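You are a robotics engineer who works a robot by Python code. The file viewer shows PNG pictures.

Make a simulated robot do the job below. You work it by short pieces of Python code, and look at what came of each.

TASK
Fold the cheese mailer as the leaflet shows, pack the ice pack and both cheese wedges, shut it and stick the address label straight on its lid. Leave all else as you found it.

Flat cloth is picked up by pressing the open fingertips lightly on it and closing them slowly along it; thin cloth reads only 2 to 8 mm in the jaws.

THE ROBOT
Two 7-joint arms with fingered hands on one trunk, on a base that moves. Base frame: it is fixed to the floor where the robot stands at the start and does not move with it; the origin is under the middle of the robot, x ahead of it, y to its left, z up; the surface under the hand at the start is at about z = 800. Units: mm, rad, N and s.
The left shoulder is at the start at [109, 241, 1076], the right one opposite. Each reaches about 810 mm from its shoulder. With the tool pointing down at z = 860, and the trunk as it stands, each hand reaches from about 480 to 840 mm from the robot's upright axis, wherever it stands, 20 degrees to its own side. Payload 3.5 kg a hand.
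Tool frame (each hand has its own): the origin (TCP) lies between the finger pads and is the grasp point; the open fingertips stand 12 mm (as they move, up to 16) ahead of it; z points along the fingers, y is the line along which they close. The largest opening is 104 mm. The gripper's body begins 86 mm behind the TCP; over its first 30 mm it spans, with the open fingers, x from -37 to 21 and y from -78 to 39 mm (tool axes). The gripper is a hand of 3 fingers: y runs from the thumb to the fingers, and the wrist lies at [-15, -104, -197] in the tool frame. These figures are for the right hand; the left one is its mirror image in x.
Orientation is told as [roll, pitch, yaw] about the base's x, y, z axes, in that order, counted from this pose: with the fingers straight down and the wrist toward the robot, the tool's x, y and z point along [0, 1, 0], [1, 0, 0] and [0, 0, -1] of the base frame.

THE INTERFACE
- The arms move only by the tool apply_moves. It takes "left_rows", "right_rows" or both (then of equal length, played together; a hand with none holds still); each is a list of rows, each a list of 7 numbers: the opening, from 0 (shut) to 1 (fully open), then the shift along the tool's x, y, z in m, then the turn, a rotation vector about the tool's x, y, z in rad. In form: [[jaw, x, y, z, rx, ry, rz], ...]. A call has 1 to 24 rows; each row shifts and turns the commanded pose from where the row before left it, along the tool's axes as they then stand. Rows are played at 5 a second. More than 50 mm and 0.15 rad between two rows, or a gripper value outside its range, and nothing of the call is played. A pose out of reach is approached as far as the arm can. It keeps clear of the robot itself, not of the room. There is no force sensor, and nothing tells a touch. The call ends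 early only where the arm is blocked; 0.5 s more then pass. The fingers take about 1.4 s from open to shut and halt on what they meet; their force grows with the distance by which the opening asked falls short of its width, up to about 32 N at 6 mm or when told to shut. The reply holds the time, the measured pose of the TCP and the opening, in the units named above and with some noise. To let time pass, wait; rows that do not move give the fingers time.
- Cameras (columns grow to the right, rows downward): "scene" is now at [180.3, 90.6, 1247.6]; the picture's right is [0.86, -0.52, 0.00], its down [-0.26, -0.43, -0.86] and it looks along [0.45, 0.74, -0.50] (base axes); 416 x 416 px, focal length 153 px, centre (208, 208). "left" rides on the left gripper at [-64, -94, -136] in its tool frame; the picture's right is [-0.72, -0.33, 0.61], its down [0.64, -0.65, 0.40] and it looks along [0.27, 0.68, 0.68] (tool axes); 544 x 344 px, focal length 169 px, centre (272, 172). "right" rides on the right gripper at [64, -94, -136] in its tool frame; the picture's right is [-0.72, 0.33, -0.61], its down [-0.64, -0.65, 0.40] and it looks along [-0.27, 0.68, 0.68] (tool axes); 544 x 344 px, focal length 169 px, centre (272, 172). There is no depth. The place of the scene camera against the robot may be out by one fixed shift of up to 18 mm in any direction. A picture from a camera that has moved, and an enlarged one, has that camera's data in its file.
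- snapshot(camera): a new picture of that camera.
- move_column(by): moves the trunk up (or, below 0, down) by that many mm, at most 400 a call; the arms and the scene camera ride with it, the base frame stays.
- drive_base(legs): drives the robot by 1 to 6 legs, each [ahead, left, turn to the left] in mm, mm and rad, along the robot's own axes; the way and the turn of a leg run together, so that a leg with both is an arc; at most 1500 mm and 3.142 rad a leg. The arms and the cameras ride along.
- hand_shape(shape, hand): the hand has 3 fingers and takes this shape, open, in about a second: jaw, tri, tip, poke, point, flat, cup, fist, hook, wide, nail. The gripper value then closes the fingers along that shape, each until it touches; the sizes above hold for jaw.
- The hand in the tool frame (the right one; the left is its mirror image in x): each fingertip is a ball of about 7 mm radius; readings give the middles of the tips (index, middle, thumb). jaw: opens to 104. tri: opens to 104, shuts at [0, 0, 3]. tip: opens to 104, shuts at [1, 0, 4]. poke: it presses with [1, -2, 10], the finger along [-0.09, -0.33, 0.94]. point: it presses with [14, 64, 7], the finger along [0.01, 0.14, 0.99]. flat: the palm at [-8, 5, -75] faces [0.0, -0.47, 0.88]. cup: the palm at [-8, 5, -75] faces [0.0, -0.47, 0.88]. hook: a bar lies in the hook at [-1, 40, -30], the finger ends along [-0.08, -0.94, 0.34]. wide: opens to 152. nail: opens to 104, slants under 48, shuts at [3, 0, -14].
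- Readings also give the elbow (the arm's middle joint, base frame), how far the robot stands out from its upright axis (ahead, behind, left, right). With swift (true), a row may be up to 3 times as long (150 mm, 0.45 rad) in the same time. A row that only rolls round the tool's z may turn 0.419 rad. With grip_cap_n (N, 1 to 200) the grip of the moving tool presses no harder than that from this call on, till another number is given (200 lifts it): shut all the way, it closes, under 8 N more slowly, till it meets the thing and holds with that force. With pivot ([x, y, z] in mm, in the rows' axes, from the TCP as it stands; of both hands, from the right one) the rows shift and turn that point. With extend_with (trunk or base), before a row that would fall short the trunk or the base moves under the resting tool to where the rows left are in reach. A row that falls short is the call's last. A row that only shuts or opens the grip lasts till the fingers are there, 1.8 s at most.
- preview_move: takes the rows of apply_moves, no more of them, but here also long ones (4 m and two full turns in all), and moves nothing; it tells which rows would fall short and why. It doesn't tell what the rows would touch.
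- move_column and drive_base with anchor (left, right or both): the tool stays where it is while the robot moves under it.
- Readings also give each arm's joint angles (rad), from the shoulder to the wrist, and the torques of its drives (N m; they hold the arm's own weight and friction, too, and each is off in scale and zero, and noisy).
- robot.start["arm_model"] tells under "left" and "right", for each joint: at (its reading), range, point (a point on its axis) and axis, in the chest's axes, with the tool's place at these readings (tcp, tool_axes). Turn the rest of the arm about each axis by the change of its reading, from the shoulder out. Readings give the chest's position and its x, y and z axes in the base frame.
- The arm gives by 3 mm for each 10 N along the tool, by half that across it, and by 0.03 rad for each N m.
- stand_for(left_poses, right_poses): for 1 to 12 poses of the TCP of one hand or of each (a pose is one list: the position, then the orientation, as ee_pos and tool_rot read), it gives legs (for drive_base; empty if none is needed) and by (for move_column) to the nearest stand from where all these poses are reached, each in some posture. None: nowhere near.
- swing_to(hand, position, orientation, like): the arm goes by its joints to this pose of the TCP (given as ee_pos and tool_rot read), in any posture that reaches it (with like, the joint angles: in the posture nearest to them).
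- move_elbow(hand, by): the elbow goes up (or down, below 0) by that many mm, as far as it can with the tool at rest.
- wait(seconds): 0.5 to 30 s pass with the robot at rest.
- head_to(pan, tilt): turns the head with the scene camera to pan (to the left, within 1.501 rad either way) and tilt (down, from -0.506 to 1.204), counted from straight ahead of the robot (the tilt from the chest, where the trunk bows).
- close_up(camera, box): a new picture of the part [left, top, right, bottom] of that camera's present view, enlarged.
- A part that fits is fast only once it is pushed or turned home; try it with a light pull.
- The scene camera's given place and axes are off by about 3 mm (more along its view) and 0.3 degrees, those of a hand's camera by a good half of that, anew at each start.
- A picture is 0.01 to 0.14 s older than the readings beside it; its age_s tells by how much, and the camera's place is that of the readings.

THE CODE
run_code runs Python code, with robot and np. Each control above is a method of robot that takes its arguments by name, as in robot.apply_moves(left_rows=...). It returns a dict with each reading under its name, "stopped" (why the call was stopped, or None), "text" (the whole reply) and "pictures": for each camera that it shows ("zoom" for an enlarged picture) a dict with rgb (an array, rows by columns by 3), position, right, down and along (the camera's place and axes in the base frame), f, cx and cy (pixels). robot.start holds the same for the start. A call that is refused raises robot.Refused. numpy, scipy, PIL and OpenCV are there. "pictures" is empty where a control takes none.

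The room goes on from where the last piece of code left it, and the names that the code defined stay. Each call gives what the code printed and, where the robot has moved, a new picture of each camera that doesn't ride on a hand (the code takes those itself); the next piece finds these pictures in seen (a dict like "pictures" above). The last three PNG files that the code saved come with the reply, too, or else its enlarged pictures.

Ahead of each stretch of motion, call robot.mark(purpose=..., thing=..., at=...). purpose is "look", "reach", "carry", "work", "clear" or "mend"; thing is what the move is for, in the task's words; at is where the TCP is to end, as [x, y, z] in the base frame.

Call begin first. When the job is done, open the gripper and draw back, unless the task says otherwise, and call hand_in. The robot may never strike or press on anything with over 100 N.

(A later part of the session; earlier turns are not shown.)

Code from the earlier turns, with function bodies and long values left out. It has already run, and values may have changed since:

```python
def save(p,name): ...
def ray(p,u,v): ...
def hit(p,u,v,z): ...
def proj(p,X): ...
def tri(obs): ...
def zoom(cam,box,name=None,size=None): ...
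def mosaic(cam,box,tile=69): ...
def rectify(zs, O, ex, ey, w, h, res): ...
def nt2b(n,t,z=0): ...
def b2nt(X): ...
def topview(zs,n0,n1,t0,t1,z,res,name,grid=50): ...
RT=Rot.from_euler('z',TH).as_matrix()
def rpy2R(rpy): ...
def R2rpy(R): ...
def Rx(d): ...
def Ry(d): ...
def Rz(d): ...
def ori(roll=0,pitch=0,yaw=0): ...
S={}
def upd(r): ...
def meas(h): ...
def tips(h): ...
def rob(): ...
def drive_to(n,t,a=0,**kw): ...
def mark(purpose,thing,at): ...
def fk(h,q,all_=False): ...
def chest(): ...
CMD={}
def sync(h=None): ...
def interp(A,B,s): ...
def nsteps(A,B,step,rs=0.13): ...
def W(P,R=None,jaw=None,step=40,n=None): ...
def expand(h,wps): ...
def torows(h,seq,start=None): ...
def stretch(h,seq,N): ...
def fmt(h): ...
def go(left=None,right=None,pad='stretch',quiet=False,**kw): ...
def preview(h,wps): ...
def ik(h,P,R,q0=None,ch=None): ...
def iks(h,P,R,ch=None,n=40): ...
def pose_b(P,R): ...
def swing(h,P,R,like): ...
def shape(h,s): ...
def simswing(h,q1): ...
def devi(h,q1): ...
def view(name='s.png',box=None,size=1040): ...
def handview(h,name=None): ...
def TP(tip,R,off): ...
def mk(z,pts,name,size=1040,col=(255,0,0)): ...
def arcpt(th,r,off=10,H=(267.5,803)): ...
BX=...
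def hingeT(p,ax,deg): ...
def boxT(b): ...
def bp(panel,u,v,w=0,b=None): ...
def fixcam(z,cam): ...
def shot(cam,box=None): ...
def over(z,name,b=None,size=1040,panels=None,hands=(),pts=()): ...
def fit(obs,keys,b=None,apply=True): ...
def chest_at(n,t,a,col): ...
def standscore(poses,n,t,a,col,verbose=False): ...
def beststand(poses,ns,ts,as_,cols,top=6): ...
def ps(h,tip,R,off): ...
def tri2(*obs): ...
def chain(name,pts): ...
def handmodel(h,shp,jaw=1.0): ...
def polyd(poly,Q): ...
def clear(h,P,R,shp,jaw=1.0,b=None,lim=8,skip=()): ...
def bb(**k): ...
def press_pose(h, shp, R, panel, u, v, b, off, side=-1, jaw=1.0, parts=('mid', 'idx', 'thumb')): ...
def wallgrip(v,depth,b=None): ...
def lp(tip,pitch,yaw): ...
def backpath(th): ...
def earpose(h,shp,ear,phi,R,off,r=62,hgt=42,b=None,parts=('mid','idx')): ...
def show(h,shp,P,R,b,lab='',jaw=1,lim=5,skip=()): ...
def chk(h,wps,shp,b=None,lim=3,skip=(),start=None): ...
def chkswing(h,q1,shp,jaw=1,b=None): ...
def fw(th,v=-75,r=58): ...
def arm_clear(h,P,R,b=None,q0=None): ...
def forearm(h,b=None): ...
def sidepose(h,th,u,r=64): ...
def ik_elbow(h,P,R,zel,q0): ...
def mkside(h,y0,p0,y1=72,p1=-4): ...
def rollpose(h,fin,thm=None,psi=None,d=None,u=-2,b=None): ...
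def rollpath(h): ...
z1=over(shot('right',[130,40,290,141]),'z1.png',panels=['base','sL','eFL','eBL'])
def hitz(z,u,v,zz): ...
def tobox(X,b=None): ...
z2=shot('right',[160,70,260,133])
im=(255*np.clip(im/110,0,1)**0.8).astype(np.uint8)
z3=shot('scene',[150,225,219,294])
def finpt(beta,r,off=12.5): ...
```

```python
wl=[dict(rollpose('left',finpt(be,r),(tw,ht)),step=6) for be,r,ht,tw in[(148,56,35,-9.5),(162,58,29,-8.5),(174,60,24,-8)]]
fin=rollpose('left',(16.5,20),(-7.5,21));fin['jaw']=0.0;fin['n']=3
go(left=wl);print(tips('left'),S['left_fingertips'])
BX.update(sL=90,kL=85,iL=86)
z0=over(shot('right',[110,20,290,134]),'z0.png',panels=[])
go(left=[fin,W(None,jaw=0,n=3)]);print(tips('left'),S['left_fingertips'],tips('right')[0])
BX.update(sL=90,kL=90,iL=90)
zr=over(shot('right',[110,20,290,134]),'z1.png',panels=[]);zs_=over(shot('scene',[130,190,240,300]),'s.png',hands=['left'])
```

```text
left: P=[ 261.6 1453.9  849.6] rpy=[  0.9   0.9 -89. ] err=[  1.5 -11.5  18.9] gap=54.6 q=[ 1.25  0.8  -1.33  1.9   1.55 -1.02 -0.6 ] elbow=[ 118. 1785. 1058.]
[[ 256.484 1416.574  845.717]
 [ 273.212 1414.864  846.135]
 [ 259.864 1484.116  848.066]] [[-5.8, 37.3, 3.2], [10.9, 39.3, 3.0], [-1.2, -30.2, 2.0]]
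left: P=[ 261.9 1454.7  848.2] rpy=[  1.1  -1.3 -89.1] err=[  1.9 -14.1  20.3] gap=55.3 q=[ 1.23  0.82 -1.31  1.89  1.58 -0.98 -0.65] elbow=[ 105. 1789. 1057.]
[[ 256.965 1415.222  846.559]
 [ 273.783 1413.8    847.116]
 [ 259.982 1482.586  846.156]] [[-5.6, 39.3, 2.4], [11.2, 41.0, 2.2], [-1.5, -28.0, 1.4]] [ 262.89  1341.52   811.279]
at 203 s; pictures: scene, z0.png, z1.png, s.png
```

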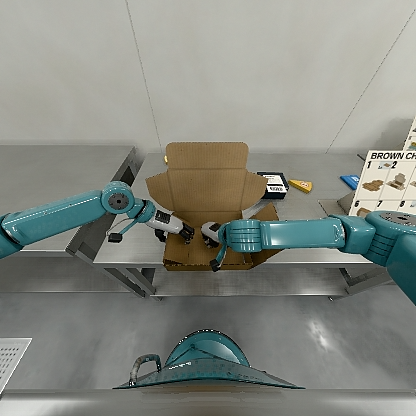

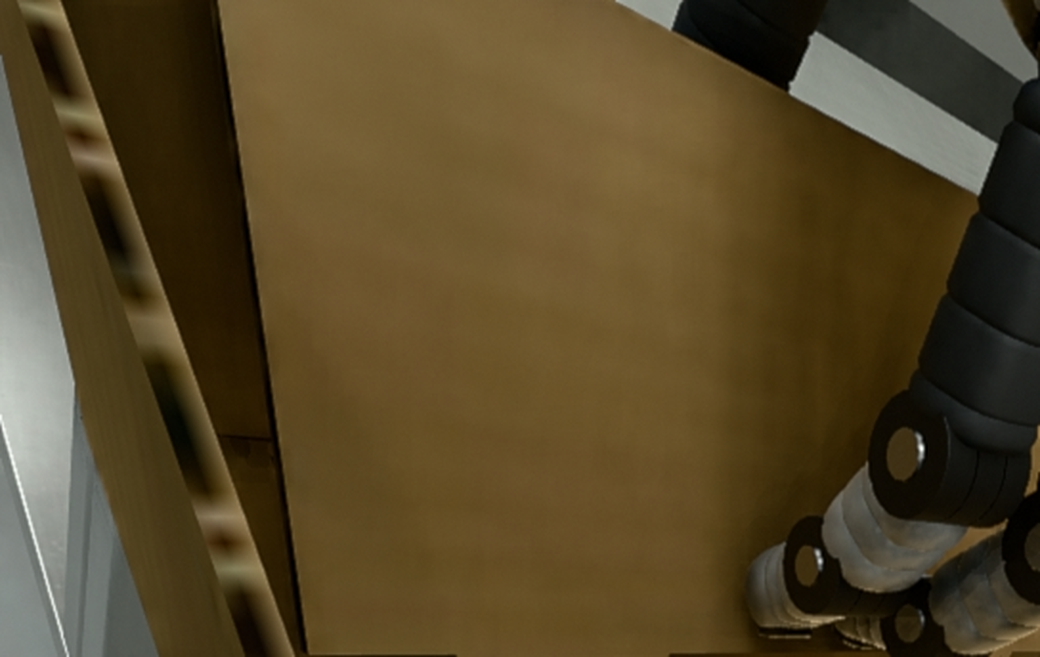

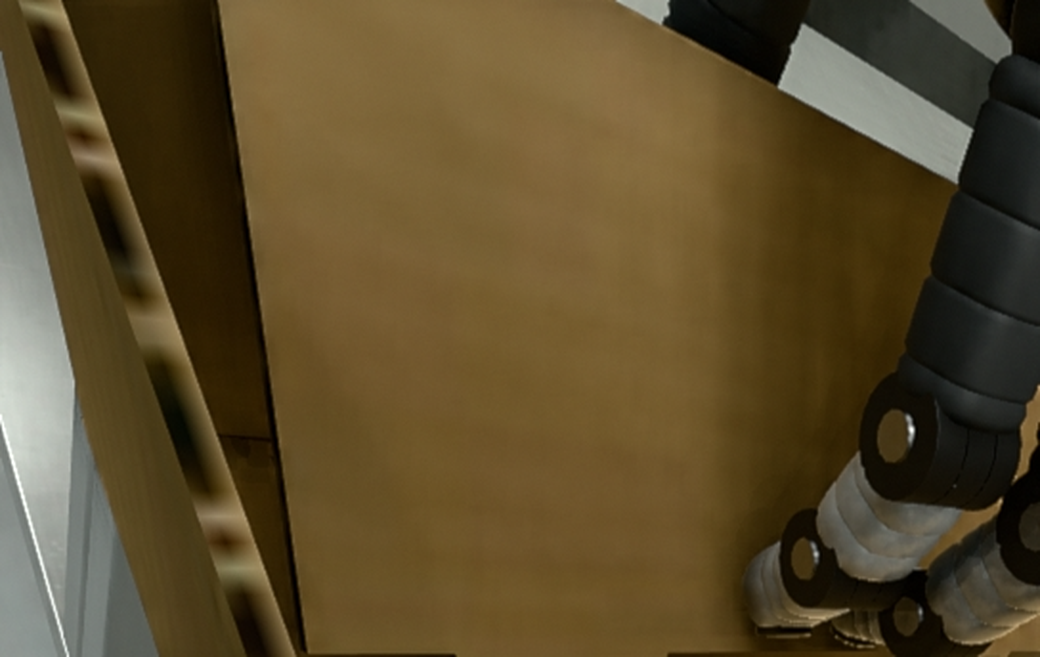

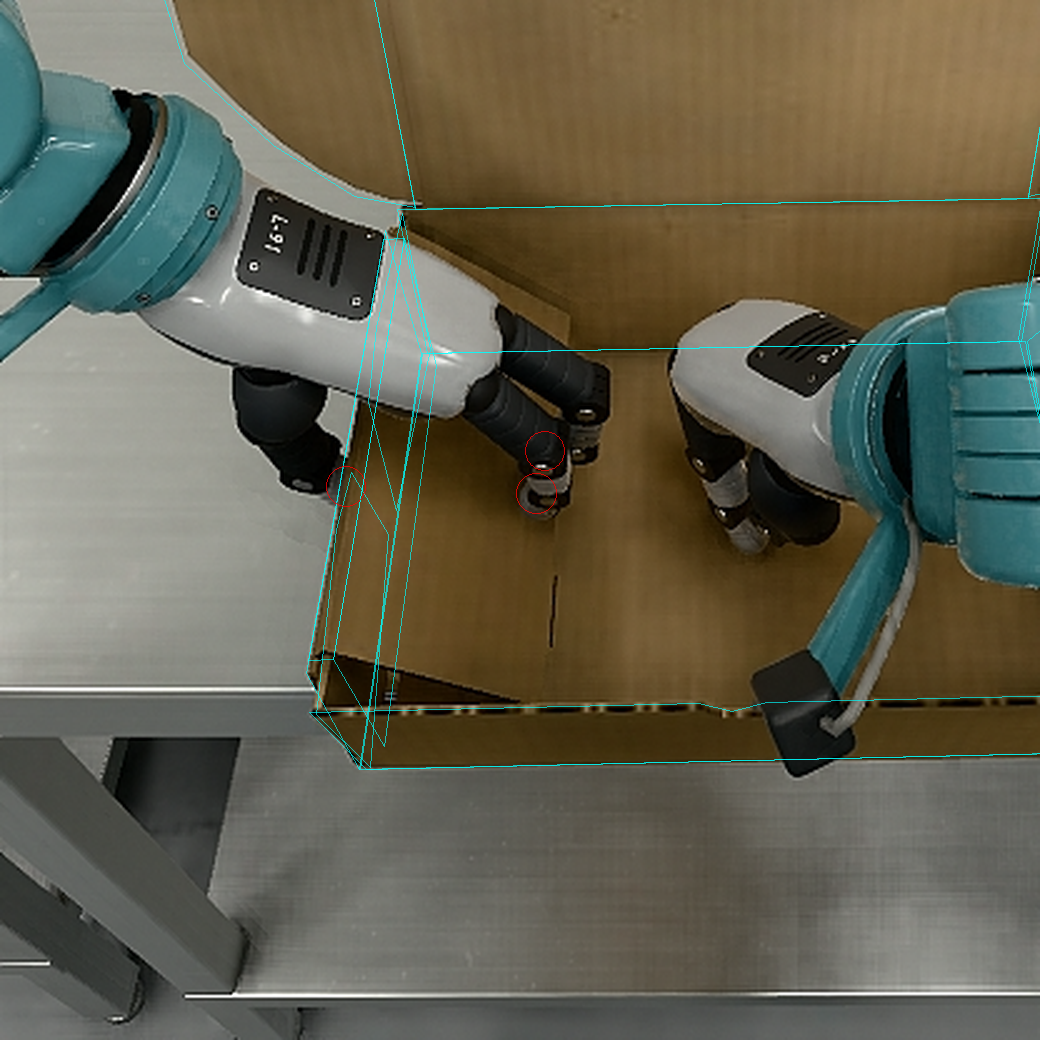

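```python
mark('mend','left inner side panel',rollpose('left',finpt(130,58),(-10.5,44))['P'])
go(left=[dict(rollpose('left',finpt(134,60),(-10,44)),step=8,n=4)]);print(tips('left'),S['left_fingertips'])
def bright(z,top=140,g=0.75): z=dict(z);z['rgb']=(255*np.clip(z['rgb']/top,0,1)**g).astype(np.uint8);return z
BX.update(sL=90,kL=66,iL=66)
z1=over(bright(shot('right',[105,30,205,93]),90),'z1.png',panels=[])
z2=over(bright(shot('scene',[150,235,200,285]),170),'z2.png',panels=[])
z3=over(bright(shot('scene',[160,195,210,245]),170),'z3.png',panels=[])
zl=shot('left')
```

```text
left: P=[ 261.3 1450.1  852.8] rpy=[ -0.1  -2.5 -88.9] err=[ 0.9 -0.4 -2.2] gap=51.3 q=[ 1.22  0.82 -1.3   1.9   1.6  -0.99 -0.64] elbow=[ 109. 1789. 1056.]
[[ 255.795 1417.177  850.048]
 [ 272.043 1414.797  850.451]
 [ 261.249 1483.557  847.825]] [[-6.1, 32.7, 4.2], [10.1, 35.4, 3.9], [0.6, -33.6, 3.5]]
at 204 s; pictures: scene, z1.png, z2.png, z3.png
```

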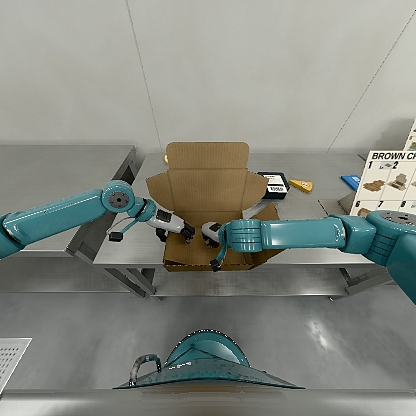

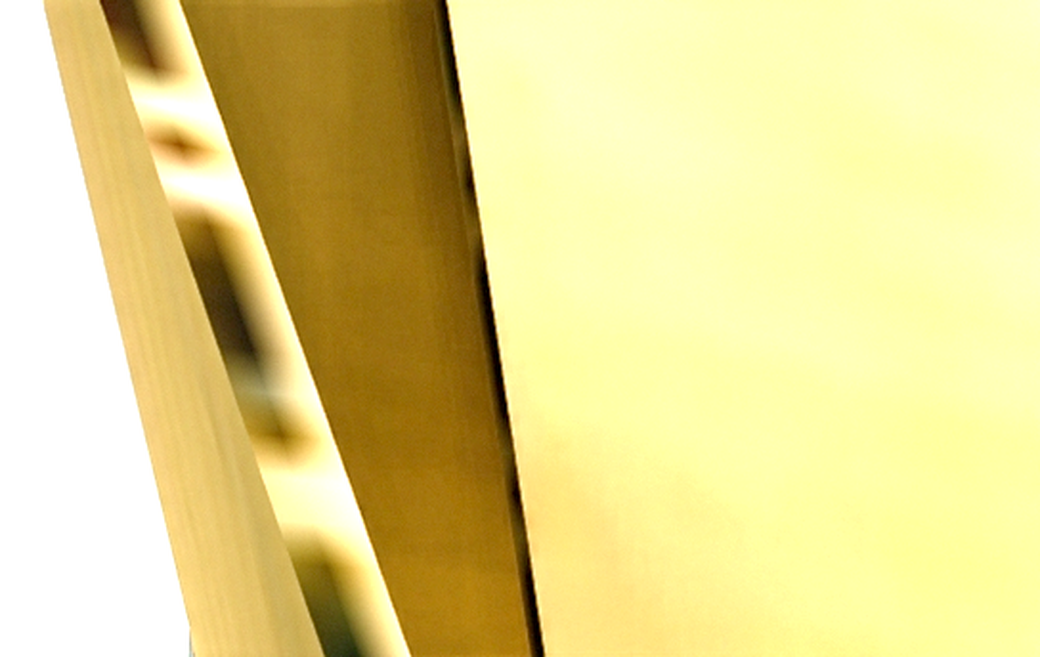

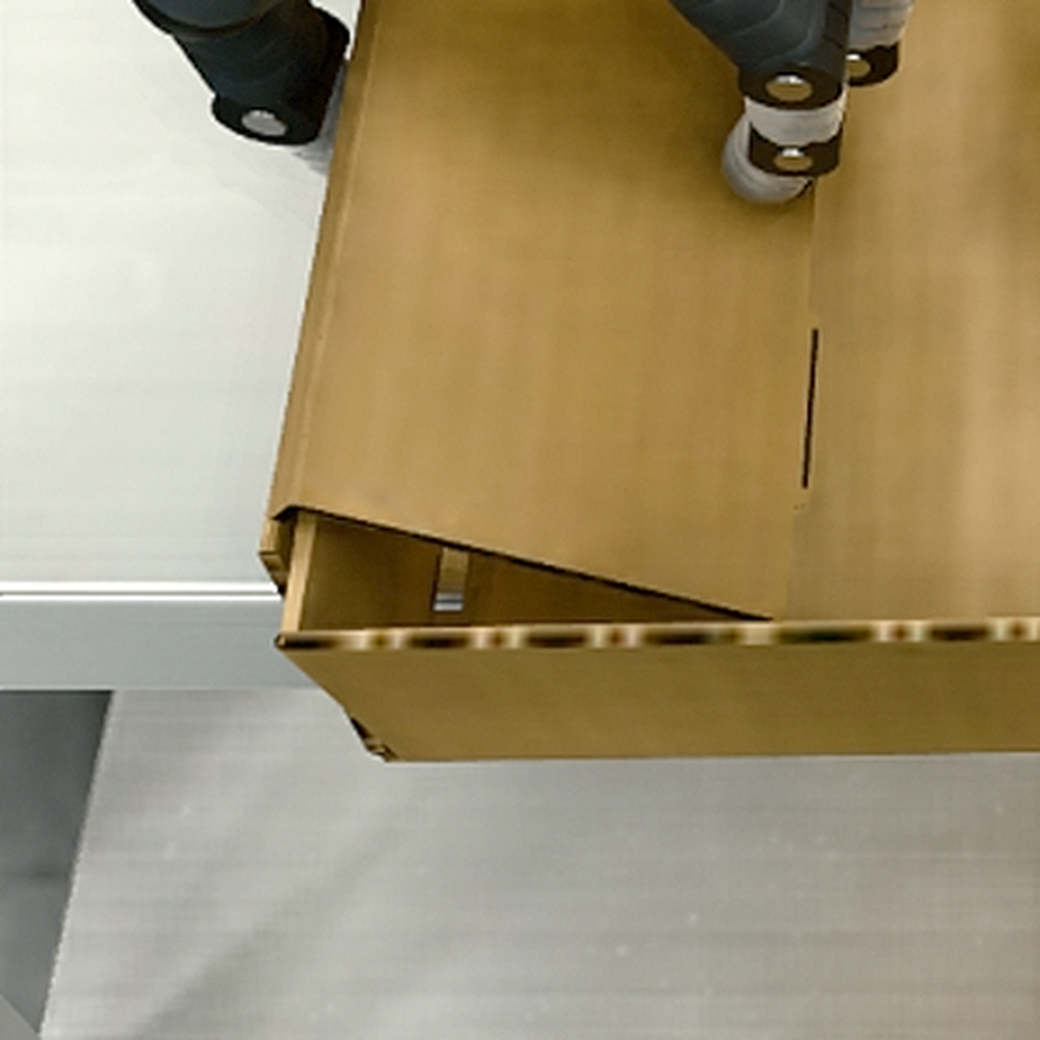

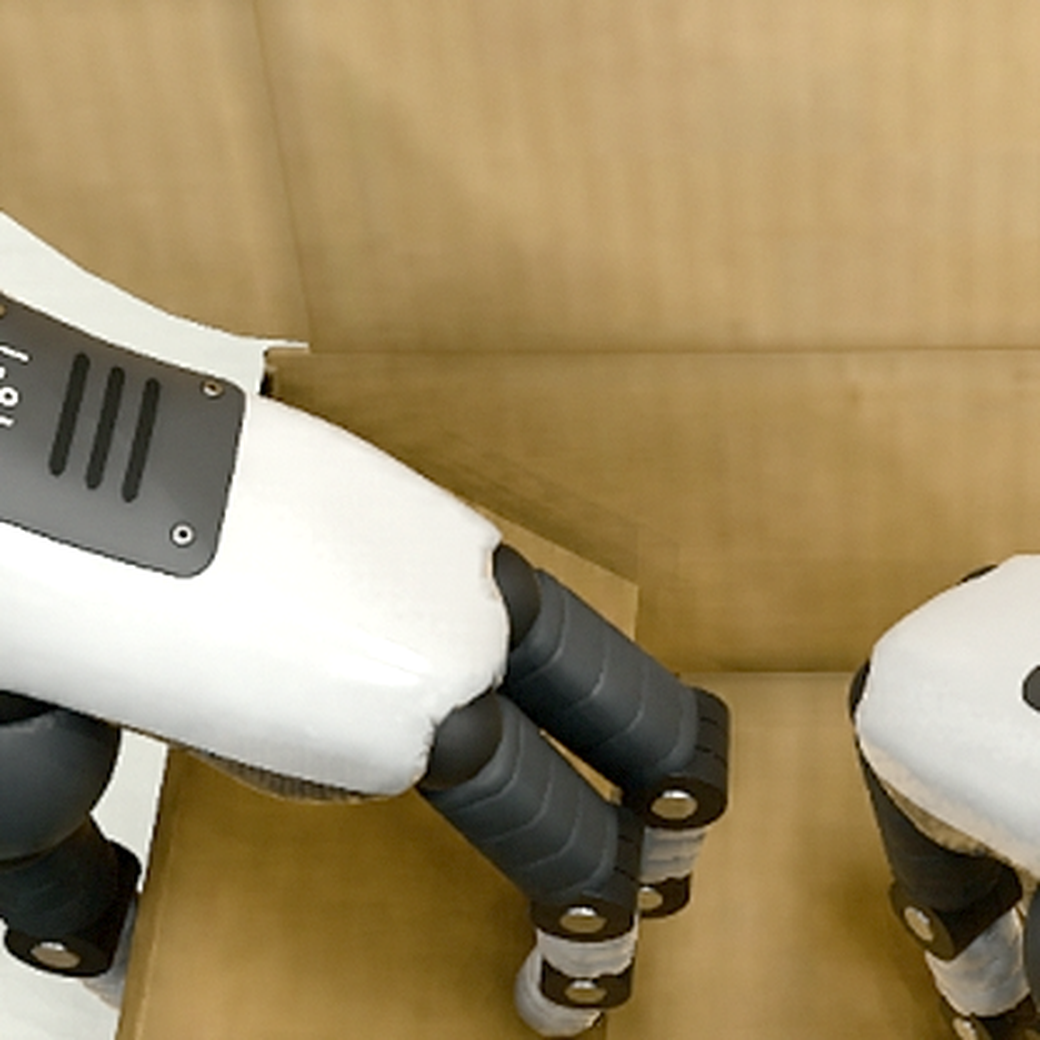

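```python
mark('mend','front and back walls of the mailer',[240,1237,875])
go(left=[dict(rollpose('left',finpt(120,57),(-11,47)),step=6),dict(rollpose('left',finpt(106,55),(-11,50)),step=6)],
   right=[W(CMD['right'][0]+[0,0,14],n=2)],pad='hold')
RW=ori(pitch=-7,yaw=-5)
wr=[W([262,1325,880],ori(yaw=30),step=35),W([252,1290,925],ori(pitch=-3,yaw=15),step=35),W([238,1238,925],RW,step=35)]
chk('right',wr,'jaw',b=bb(kL=53,iL=53),lim=8,skip=['base']);r=preview('right',wr);assert 'every row' in r['text']
go(right=wr)
shape('right','wide');print(forearm('right'),tips('right'))
BX.update(kL=53,iL=53)
zs_=over(shot('scene',[140,180,300,340]),'s.png');zr=over(shot('right'),'r.png');zl=over(shot('left'),'l.png')
```

```text
left: P=[ 260.4 1449.4  869.4] rpy=[ -0.1 -19.9 -89. ] err=[ 0.1 -1.3 -3. ] gap=62.6 q=[ 1.05  0.92 -1.16  1.86  1.94 -0.85 -1.01] elbow=[  75. 1812. 1037.]
right: P=[ 265.3 1337.2  817.4] rpy=[-0.3  0.2 35.2] err=[ 1.1  1.8 -0.1] gap=0.0 q=[ 1.32  0.5  -1.64  2.04  0.56 -1.16  1.09] elbow=[ 160.  988. 1049.]
chk right {}
right every row is in reach
right fingertips at the last pose, as now bent (base frame): [[-128.0, 1261.0, 922.0], [-124.0, 1244.0, 923.0], [-125.0, 1254.0, 925.0]]
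right: P=[ 236.5 1237.3  924.3] rpy=[-0.3 -7.1 -4.9] err=[-1.5 -0.7 -0.7] gap=0.0 q=[ 1.41  0.6  -1.5   2.48  0.55 -1.93  1.74] elbow=[ 162.  962. 1076.]
right wide [[7.0, 79.3, -11.4], [-10.3, 79.0, -10.3], [0.1, -77.4, -9.0]] 145.2 None
{} [[ 314.228 1237.811  945.379]
 [ 312.567 1220.584  944.353]
 [ 159.002 1244.254  923.657]]
at 210 s; pictures: scene, s.png, r.png, l.png
```

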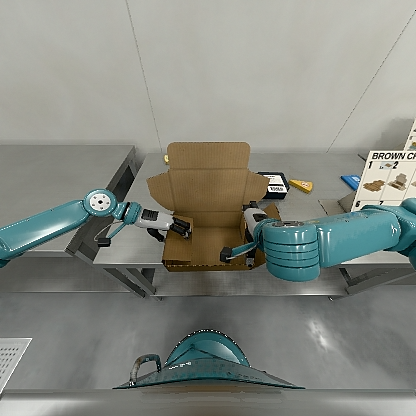

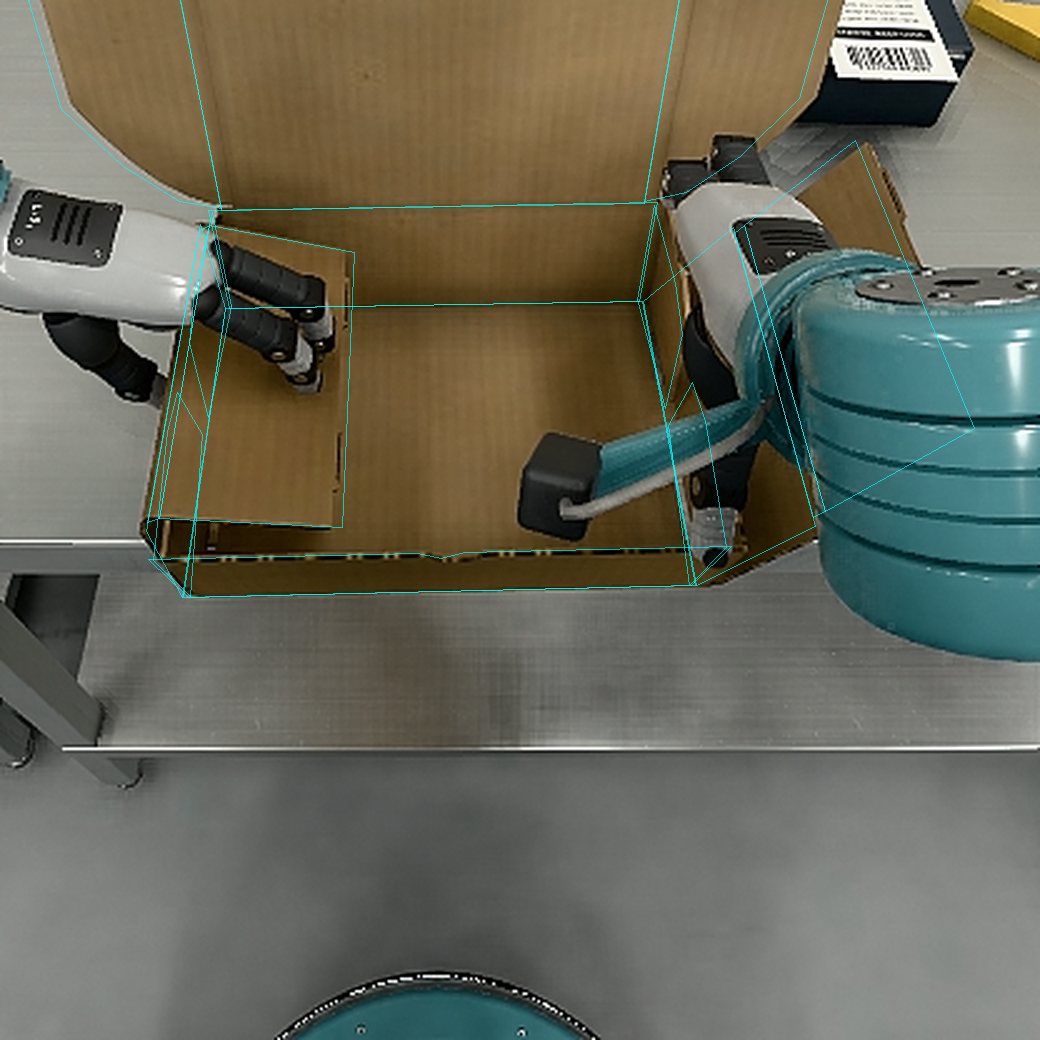

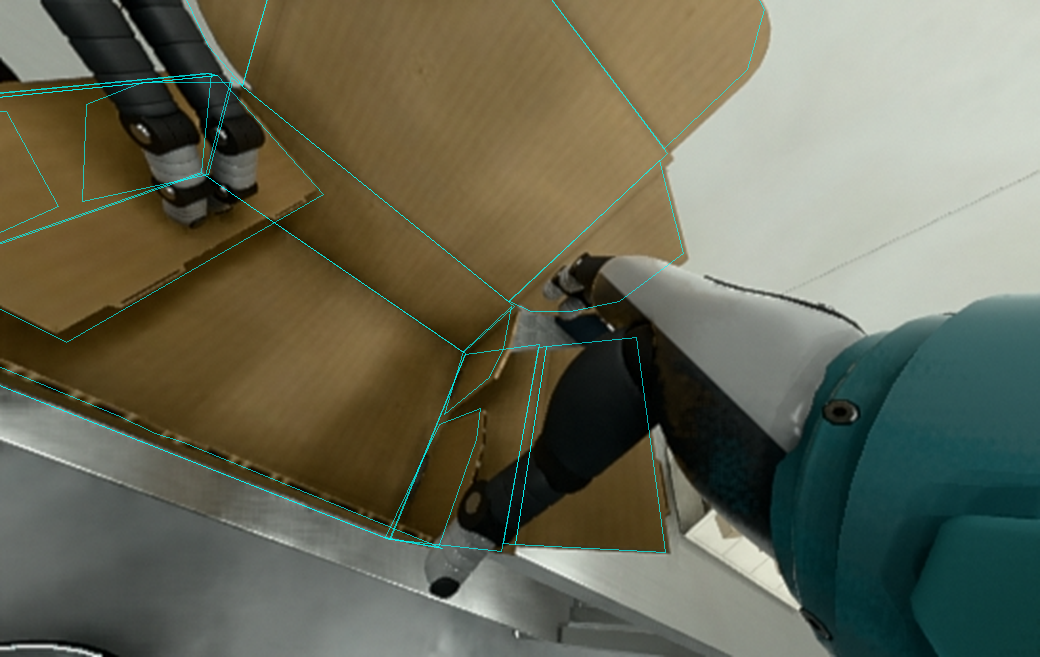

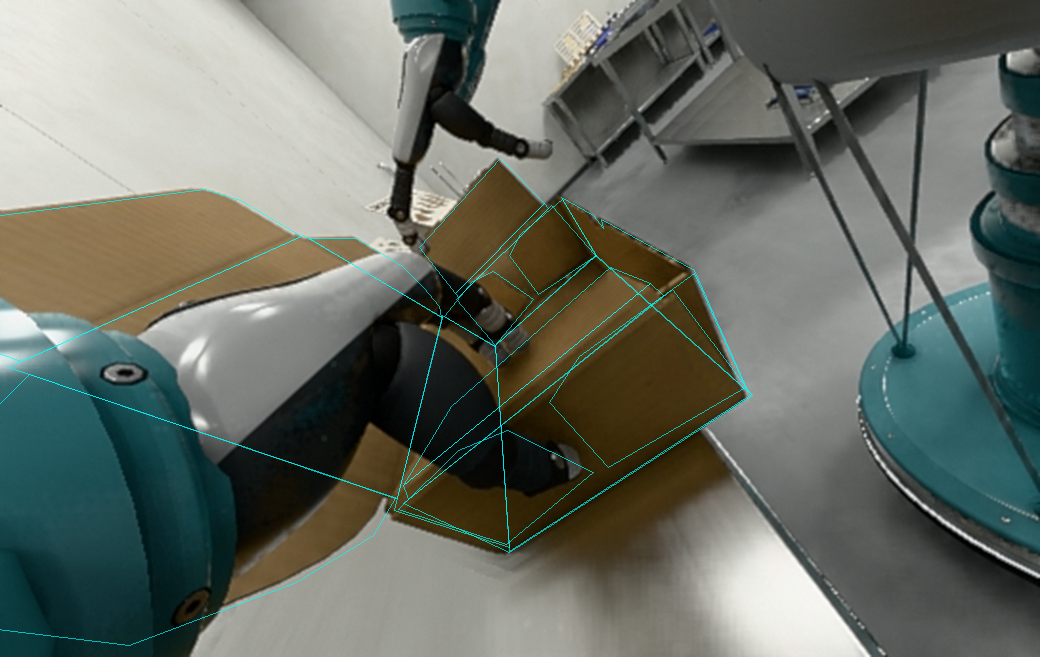

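```python
z1=over(shot('right',[225,145,315,235]),'z1.png',panels=['eBR','eFR','back'],hands=['right'])
z2=over(shot('scene',[225,200,275,280]),'z2.png',panels=['eBR','eFR','back','front'])
upd(robot.apply_moves(right_rows=[[1,0,0,0,0,0,0]])) if False else None
```

```text
at 210 s; pictures: z1.png, z2.png
```

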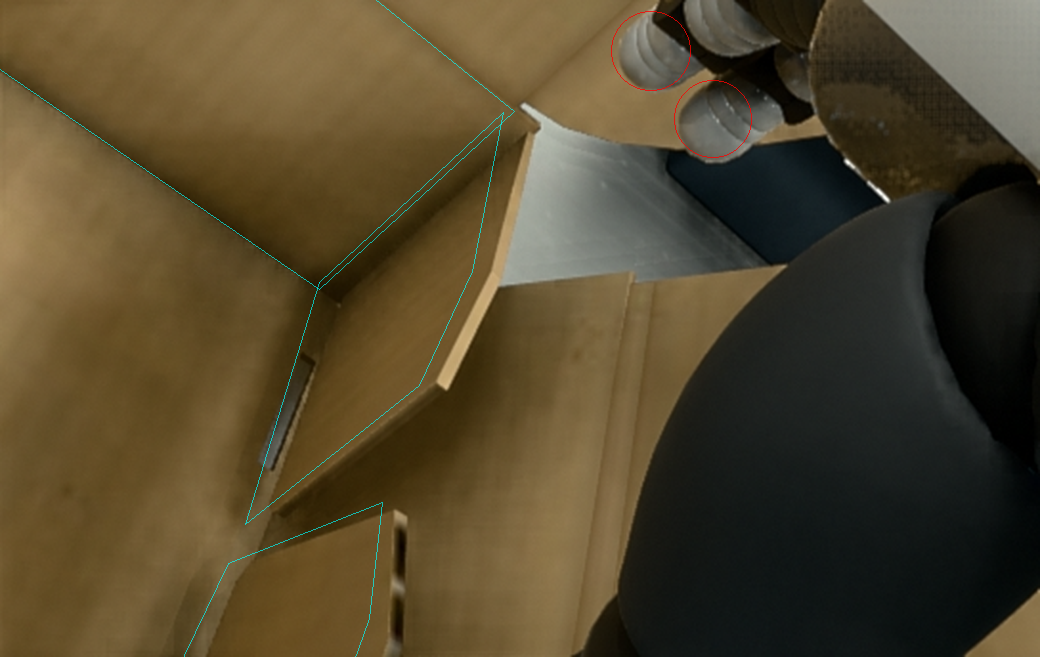

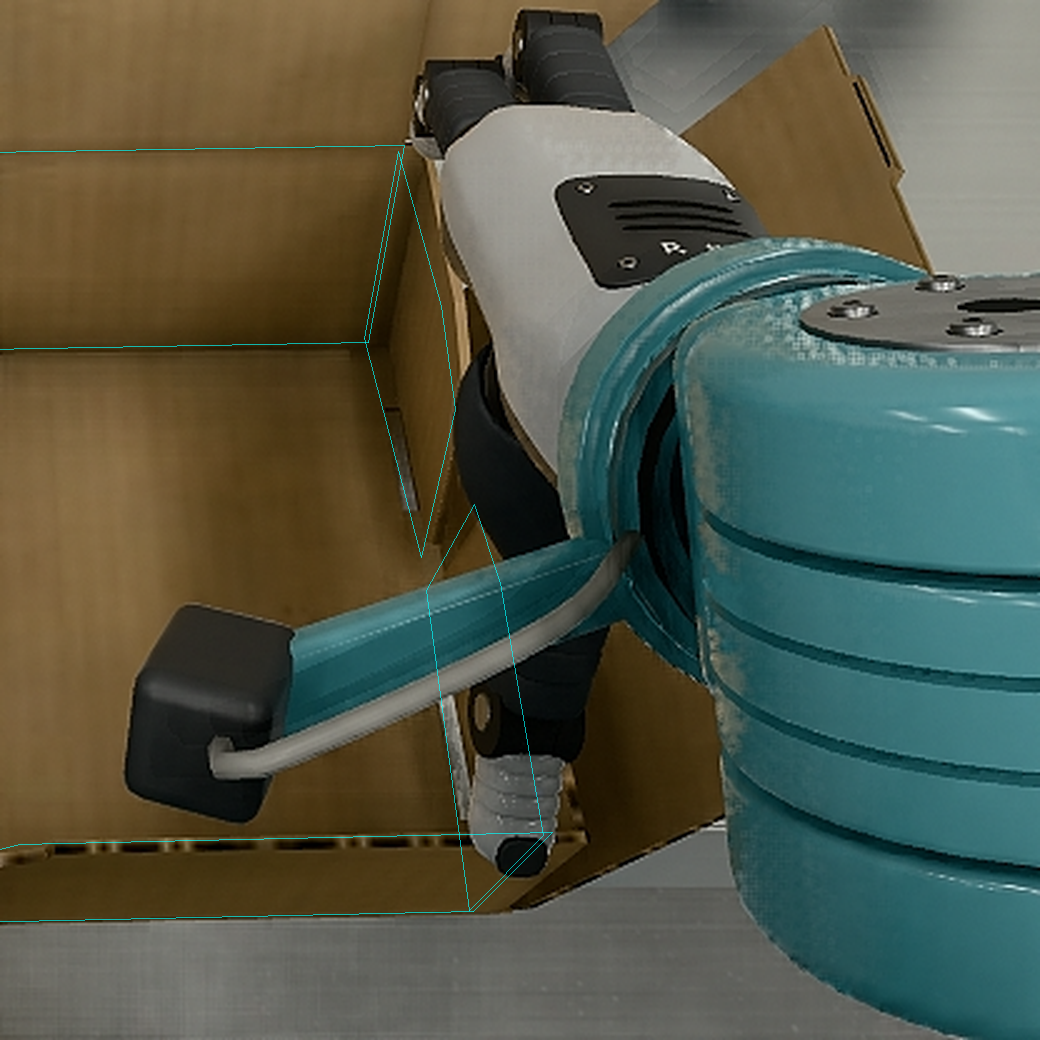

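```python
print('root top',hitz(z1,529,135,880),'knee',hitz(z1,495,283,884),'end',hitz(z1,442,386,876))
print('slot',tobox(hitz(z1,301,352,803)),tobox(hitz(z1,315,360,803)),tobox(hitz(z1,272,471,803)))
print('scene slot',tobox(hitz(z2,386,408,803)),tobox(hitz(z2,401,408,803)),'front top corner',hitz(z2,585,838,881), 'ear',hitz(z2,462,290,884),hitz(z2,426,162,880))
print(tri2((z1,495,283),(z2,462,290)),tri2((z1,277,512),(z2,440,543)))
print(bp('eBR',158,-178,-1.5),bp('front',-163,-123,-1.5))
```

```text
root top [ 360.789 1221.235  880.   ] knee [ 307.97  1220.782  884.   ] end [ 283.886 1221.159  876.   ]
slot [  62.9 -124.8   -0. ] [  63.2 -129.2   -0. ] [  28.5 -129.4   -0. ]
scene slot [  61.  -124.5   -0. ] [  60.9 -128.9   -0. ] front top corner [ 171.046 1216.859  881.   ] ear [ 311.728 1220.552  884.   ] [ 357.844 1222.178  880.   ]
(array([ 315.904, 1217.79 ,  877.3  ]), array([1., 1.])) (array([ 274.752, 1221.422,  821.148]), array([0.9, 0.9]))
[ 306.181 1225.36   884.533] [ 170.617 1223.506  881.022]
at 210 s; pictures: none, as the robot has not moved
```

```python
BX.update(t=1342.3)
RW=ori(pitch=-7,yaw=-7)
mt=np.array(S['right_fingertips'][1])
Pw=TP([315,1220.5,894],RW,mt);print(Pw,Pw+RW@np.array(S['right_fingertips'][2]))
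r=preview('right',[W(Pw,RW)]);assert 'every row' in r['text']
mark('work','front and back walls of the mailer',Pw)
go(right=[W(Pw,RW,step=14)]);print(tips('right'),S['right_fingertips'])
z1=over(shot('right',[225,115,345,235]),'z1.png',panels=['eBR'],hands=['right'])
```

```text
[ 239.674 1240.126  874.149] [ 162.348 1249.721  873.649]
right every row is in reach
right fingertips at the last pose, as now bent (base frame): [[-49.0, 1277.0, 897.0], [-46.0, 1260.0, 895.0], [-206.0, 1244.0, 877.0]]
right: P=[ 238.8 1239.8  873.9] rpy=[-0.2 -7.1 -6.7] err=[-0.9 -0.3 -0.2] gap=150.9 q=[ 1.32  0.58 -1.63  2.4   0.38 -1.86  1.78] elbow=[ 151.  966. 1054.]
[[ 319.406 1236.088  896.714]
 [ 317.38  1219.215  898.675]
 [ 155.351 1249.537  878.445]] [[5.7, 82.7, -12.7], [-11.3, 82.9, -14.6], [-0.1, -82.8, -14.9]]
at 211 s; pictures: scene, z1.png
```

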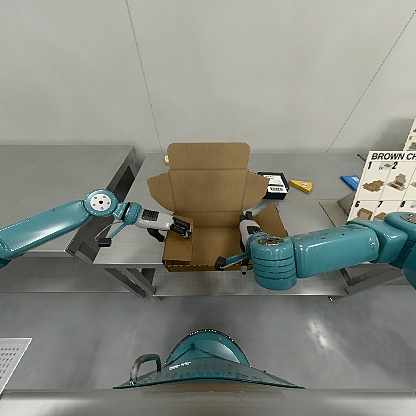

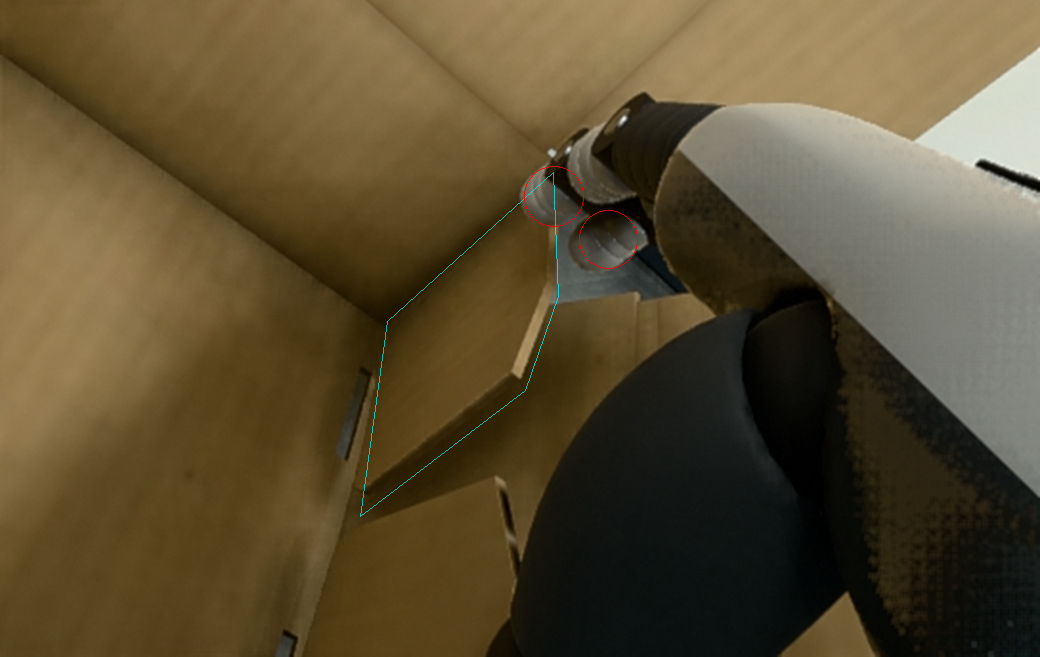

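```python
go(right=[W([239,1241.5,865.5],RW,step=5),W([237.5,1239.5,869.5],RW,jaw=0.79,n=6)]);print(tips('right'),S['right_fingertips'])
BX.update(front=90,back=90)
z1=over(shot('right',[205,115,345,255]),'z1.png',panels=['eBR','back'],hands=['right'])
zs_=over(shot('scene',[120,130,320,330]),'s.png');zl=over(shot('left'),'l.png')
```

```text
right: P=[ 236.8 1242.1  871.3] rpy=[-0.1 -6.5 -7. ] err=[-0.7  2.6  1.8] gap=144.4 q=[ 1.31  0.58 -1.62  2.4   0.38 -1.86  1.79] elbow=[ 152.  965. 1049.]
[[ 308.869 1238.195  889.106]
 [ 312.315 1221.85   890.951]
 [ 157.992 1252.213  872.172]] [[5.0, 73.6, -9.5], [-10.8, 79.2, -10.7], [0.4, -78.8, -9.9]]
at 219 s; pictures: scene, z1.png, s.png, l.png
```

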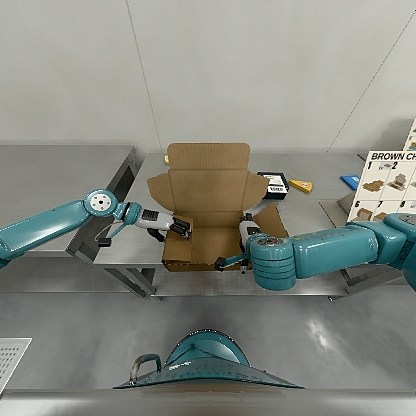

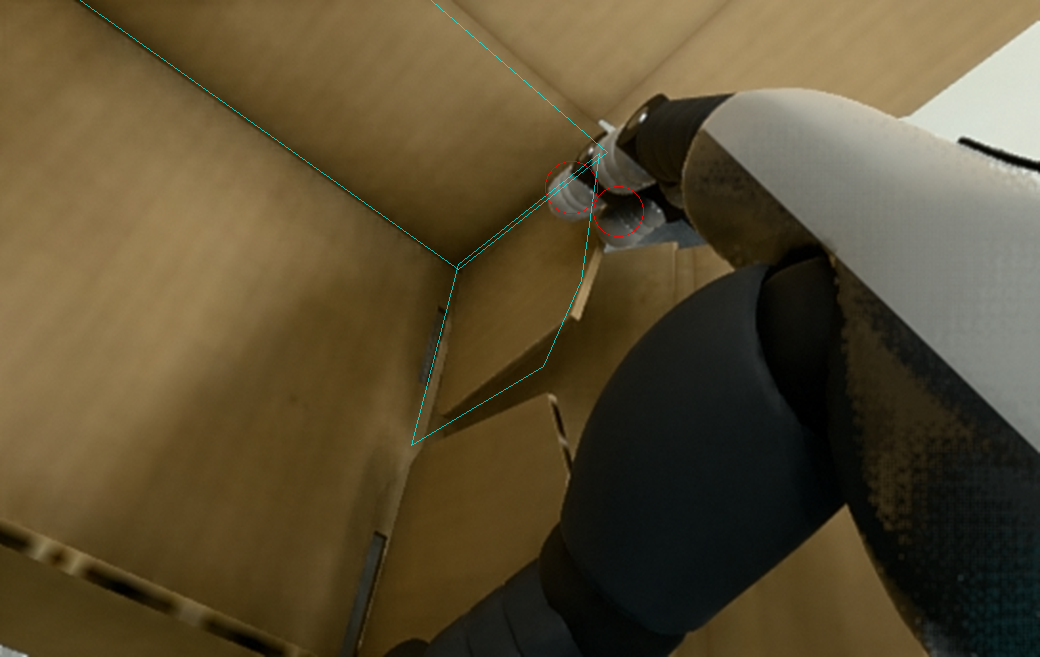

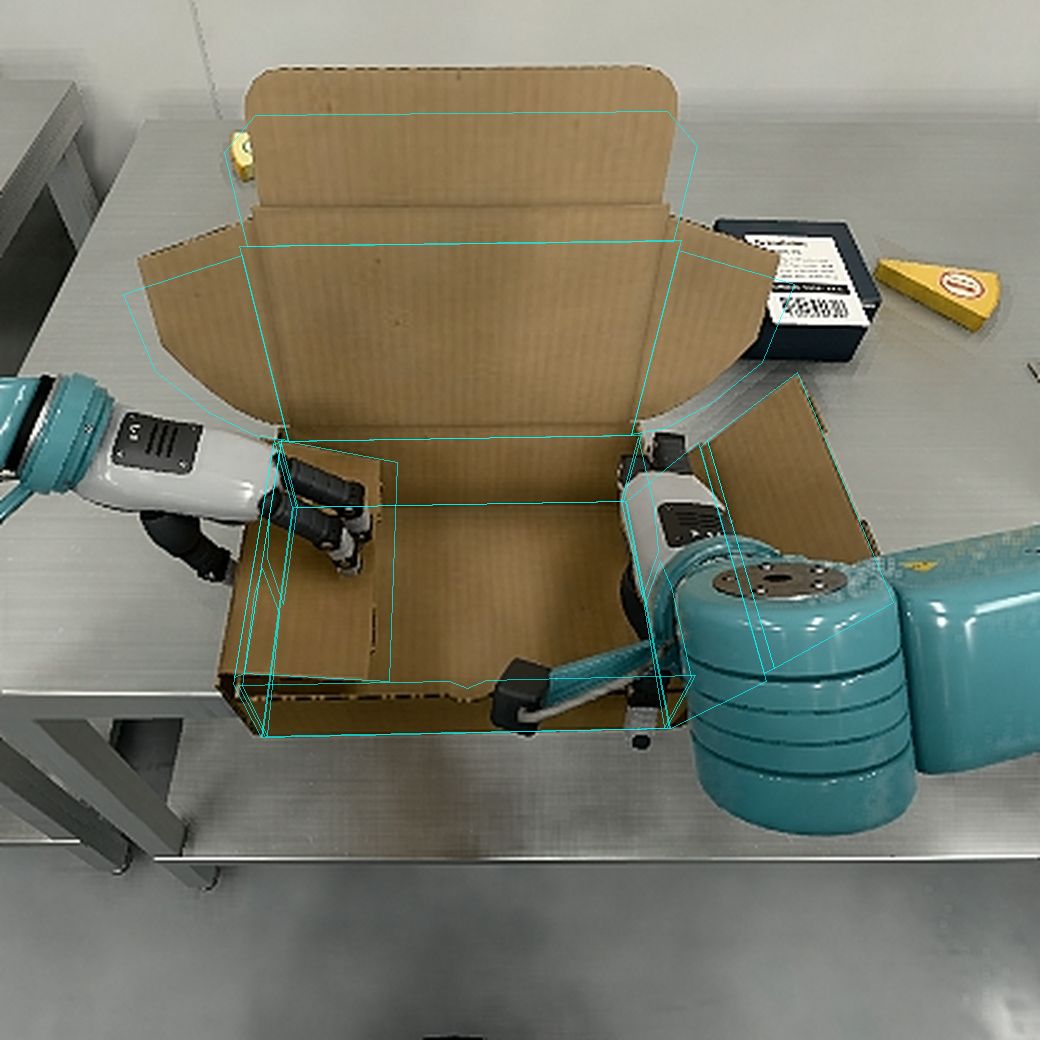

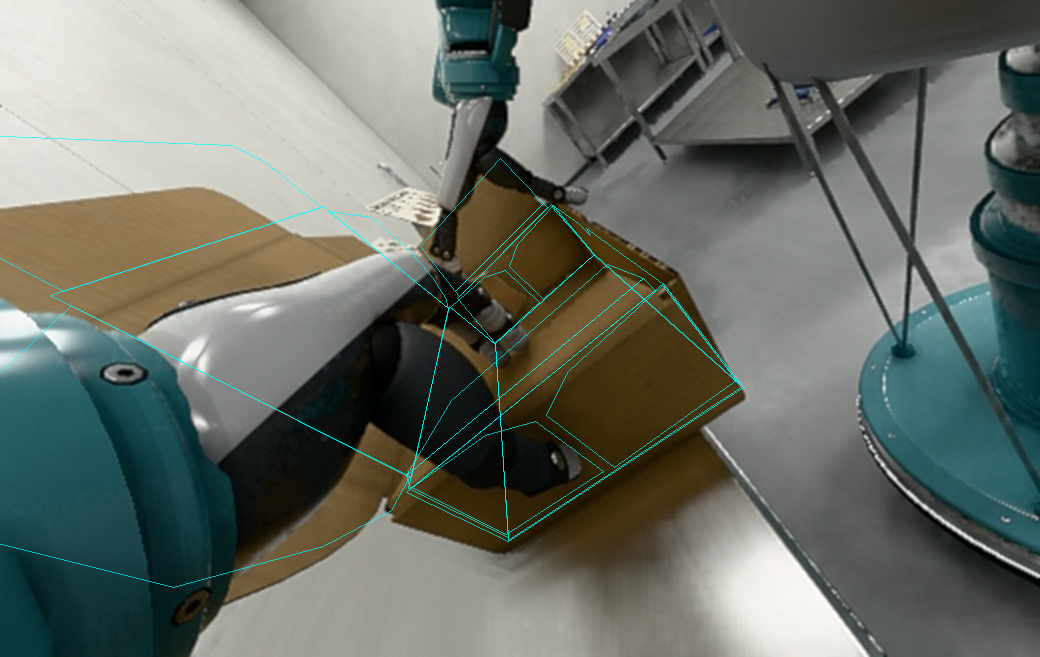

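```python
t0=S['time']
go(right=[W([235,1239.5,860],RW,jaw=0.68,n=5)]);print(S['time']-t0,tips('right'),S['right_fingertips'])
z1=over(shot('right',[205,115,345,255]),'z1.png',panels=['eBR','back'],hands=['right'])
zs_=over(shot('scene',[120,130,320,330]),'s.png');zl=over(shot('left'),'l.png')
```

```text
right: P=[ 233.7 1239.9  868.4] rpy=[ 0.2 -6.8 -7. ] err=[-1.3  0.4  8.4] gap=143.5 q=[ 1.32  0.58 -1.64  2.4   0.38 -1.86  1.81] elbow=[ 151.  963. 1050.]
1.4000000000000057 [[ 306.356 1237.358  885.361]
 [ 309.223 1219.771  888.317]
 [ 154.517 1248.915  869.723]] [[6.3, 73.9, -8.3], [-10.8, 79.2, -10.7], [-0.7, -79.0, -10.7]]
at 221 s; pictures: scene, z1.png, s.png, l.png
```

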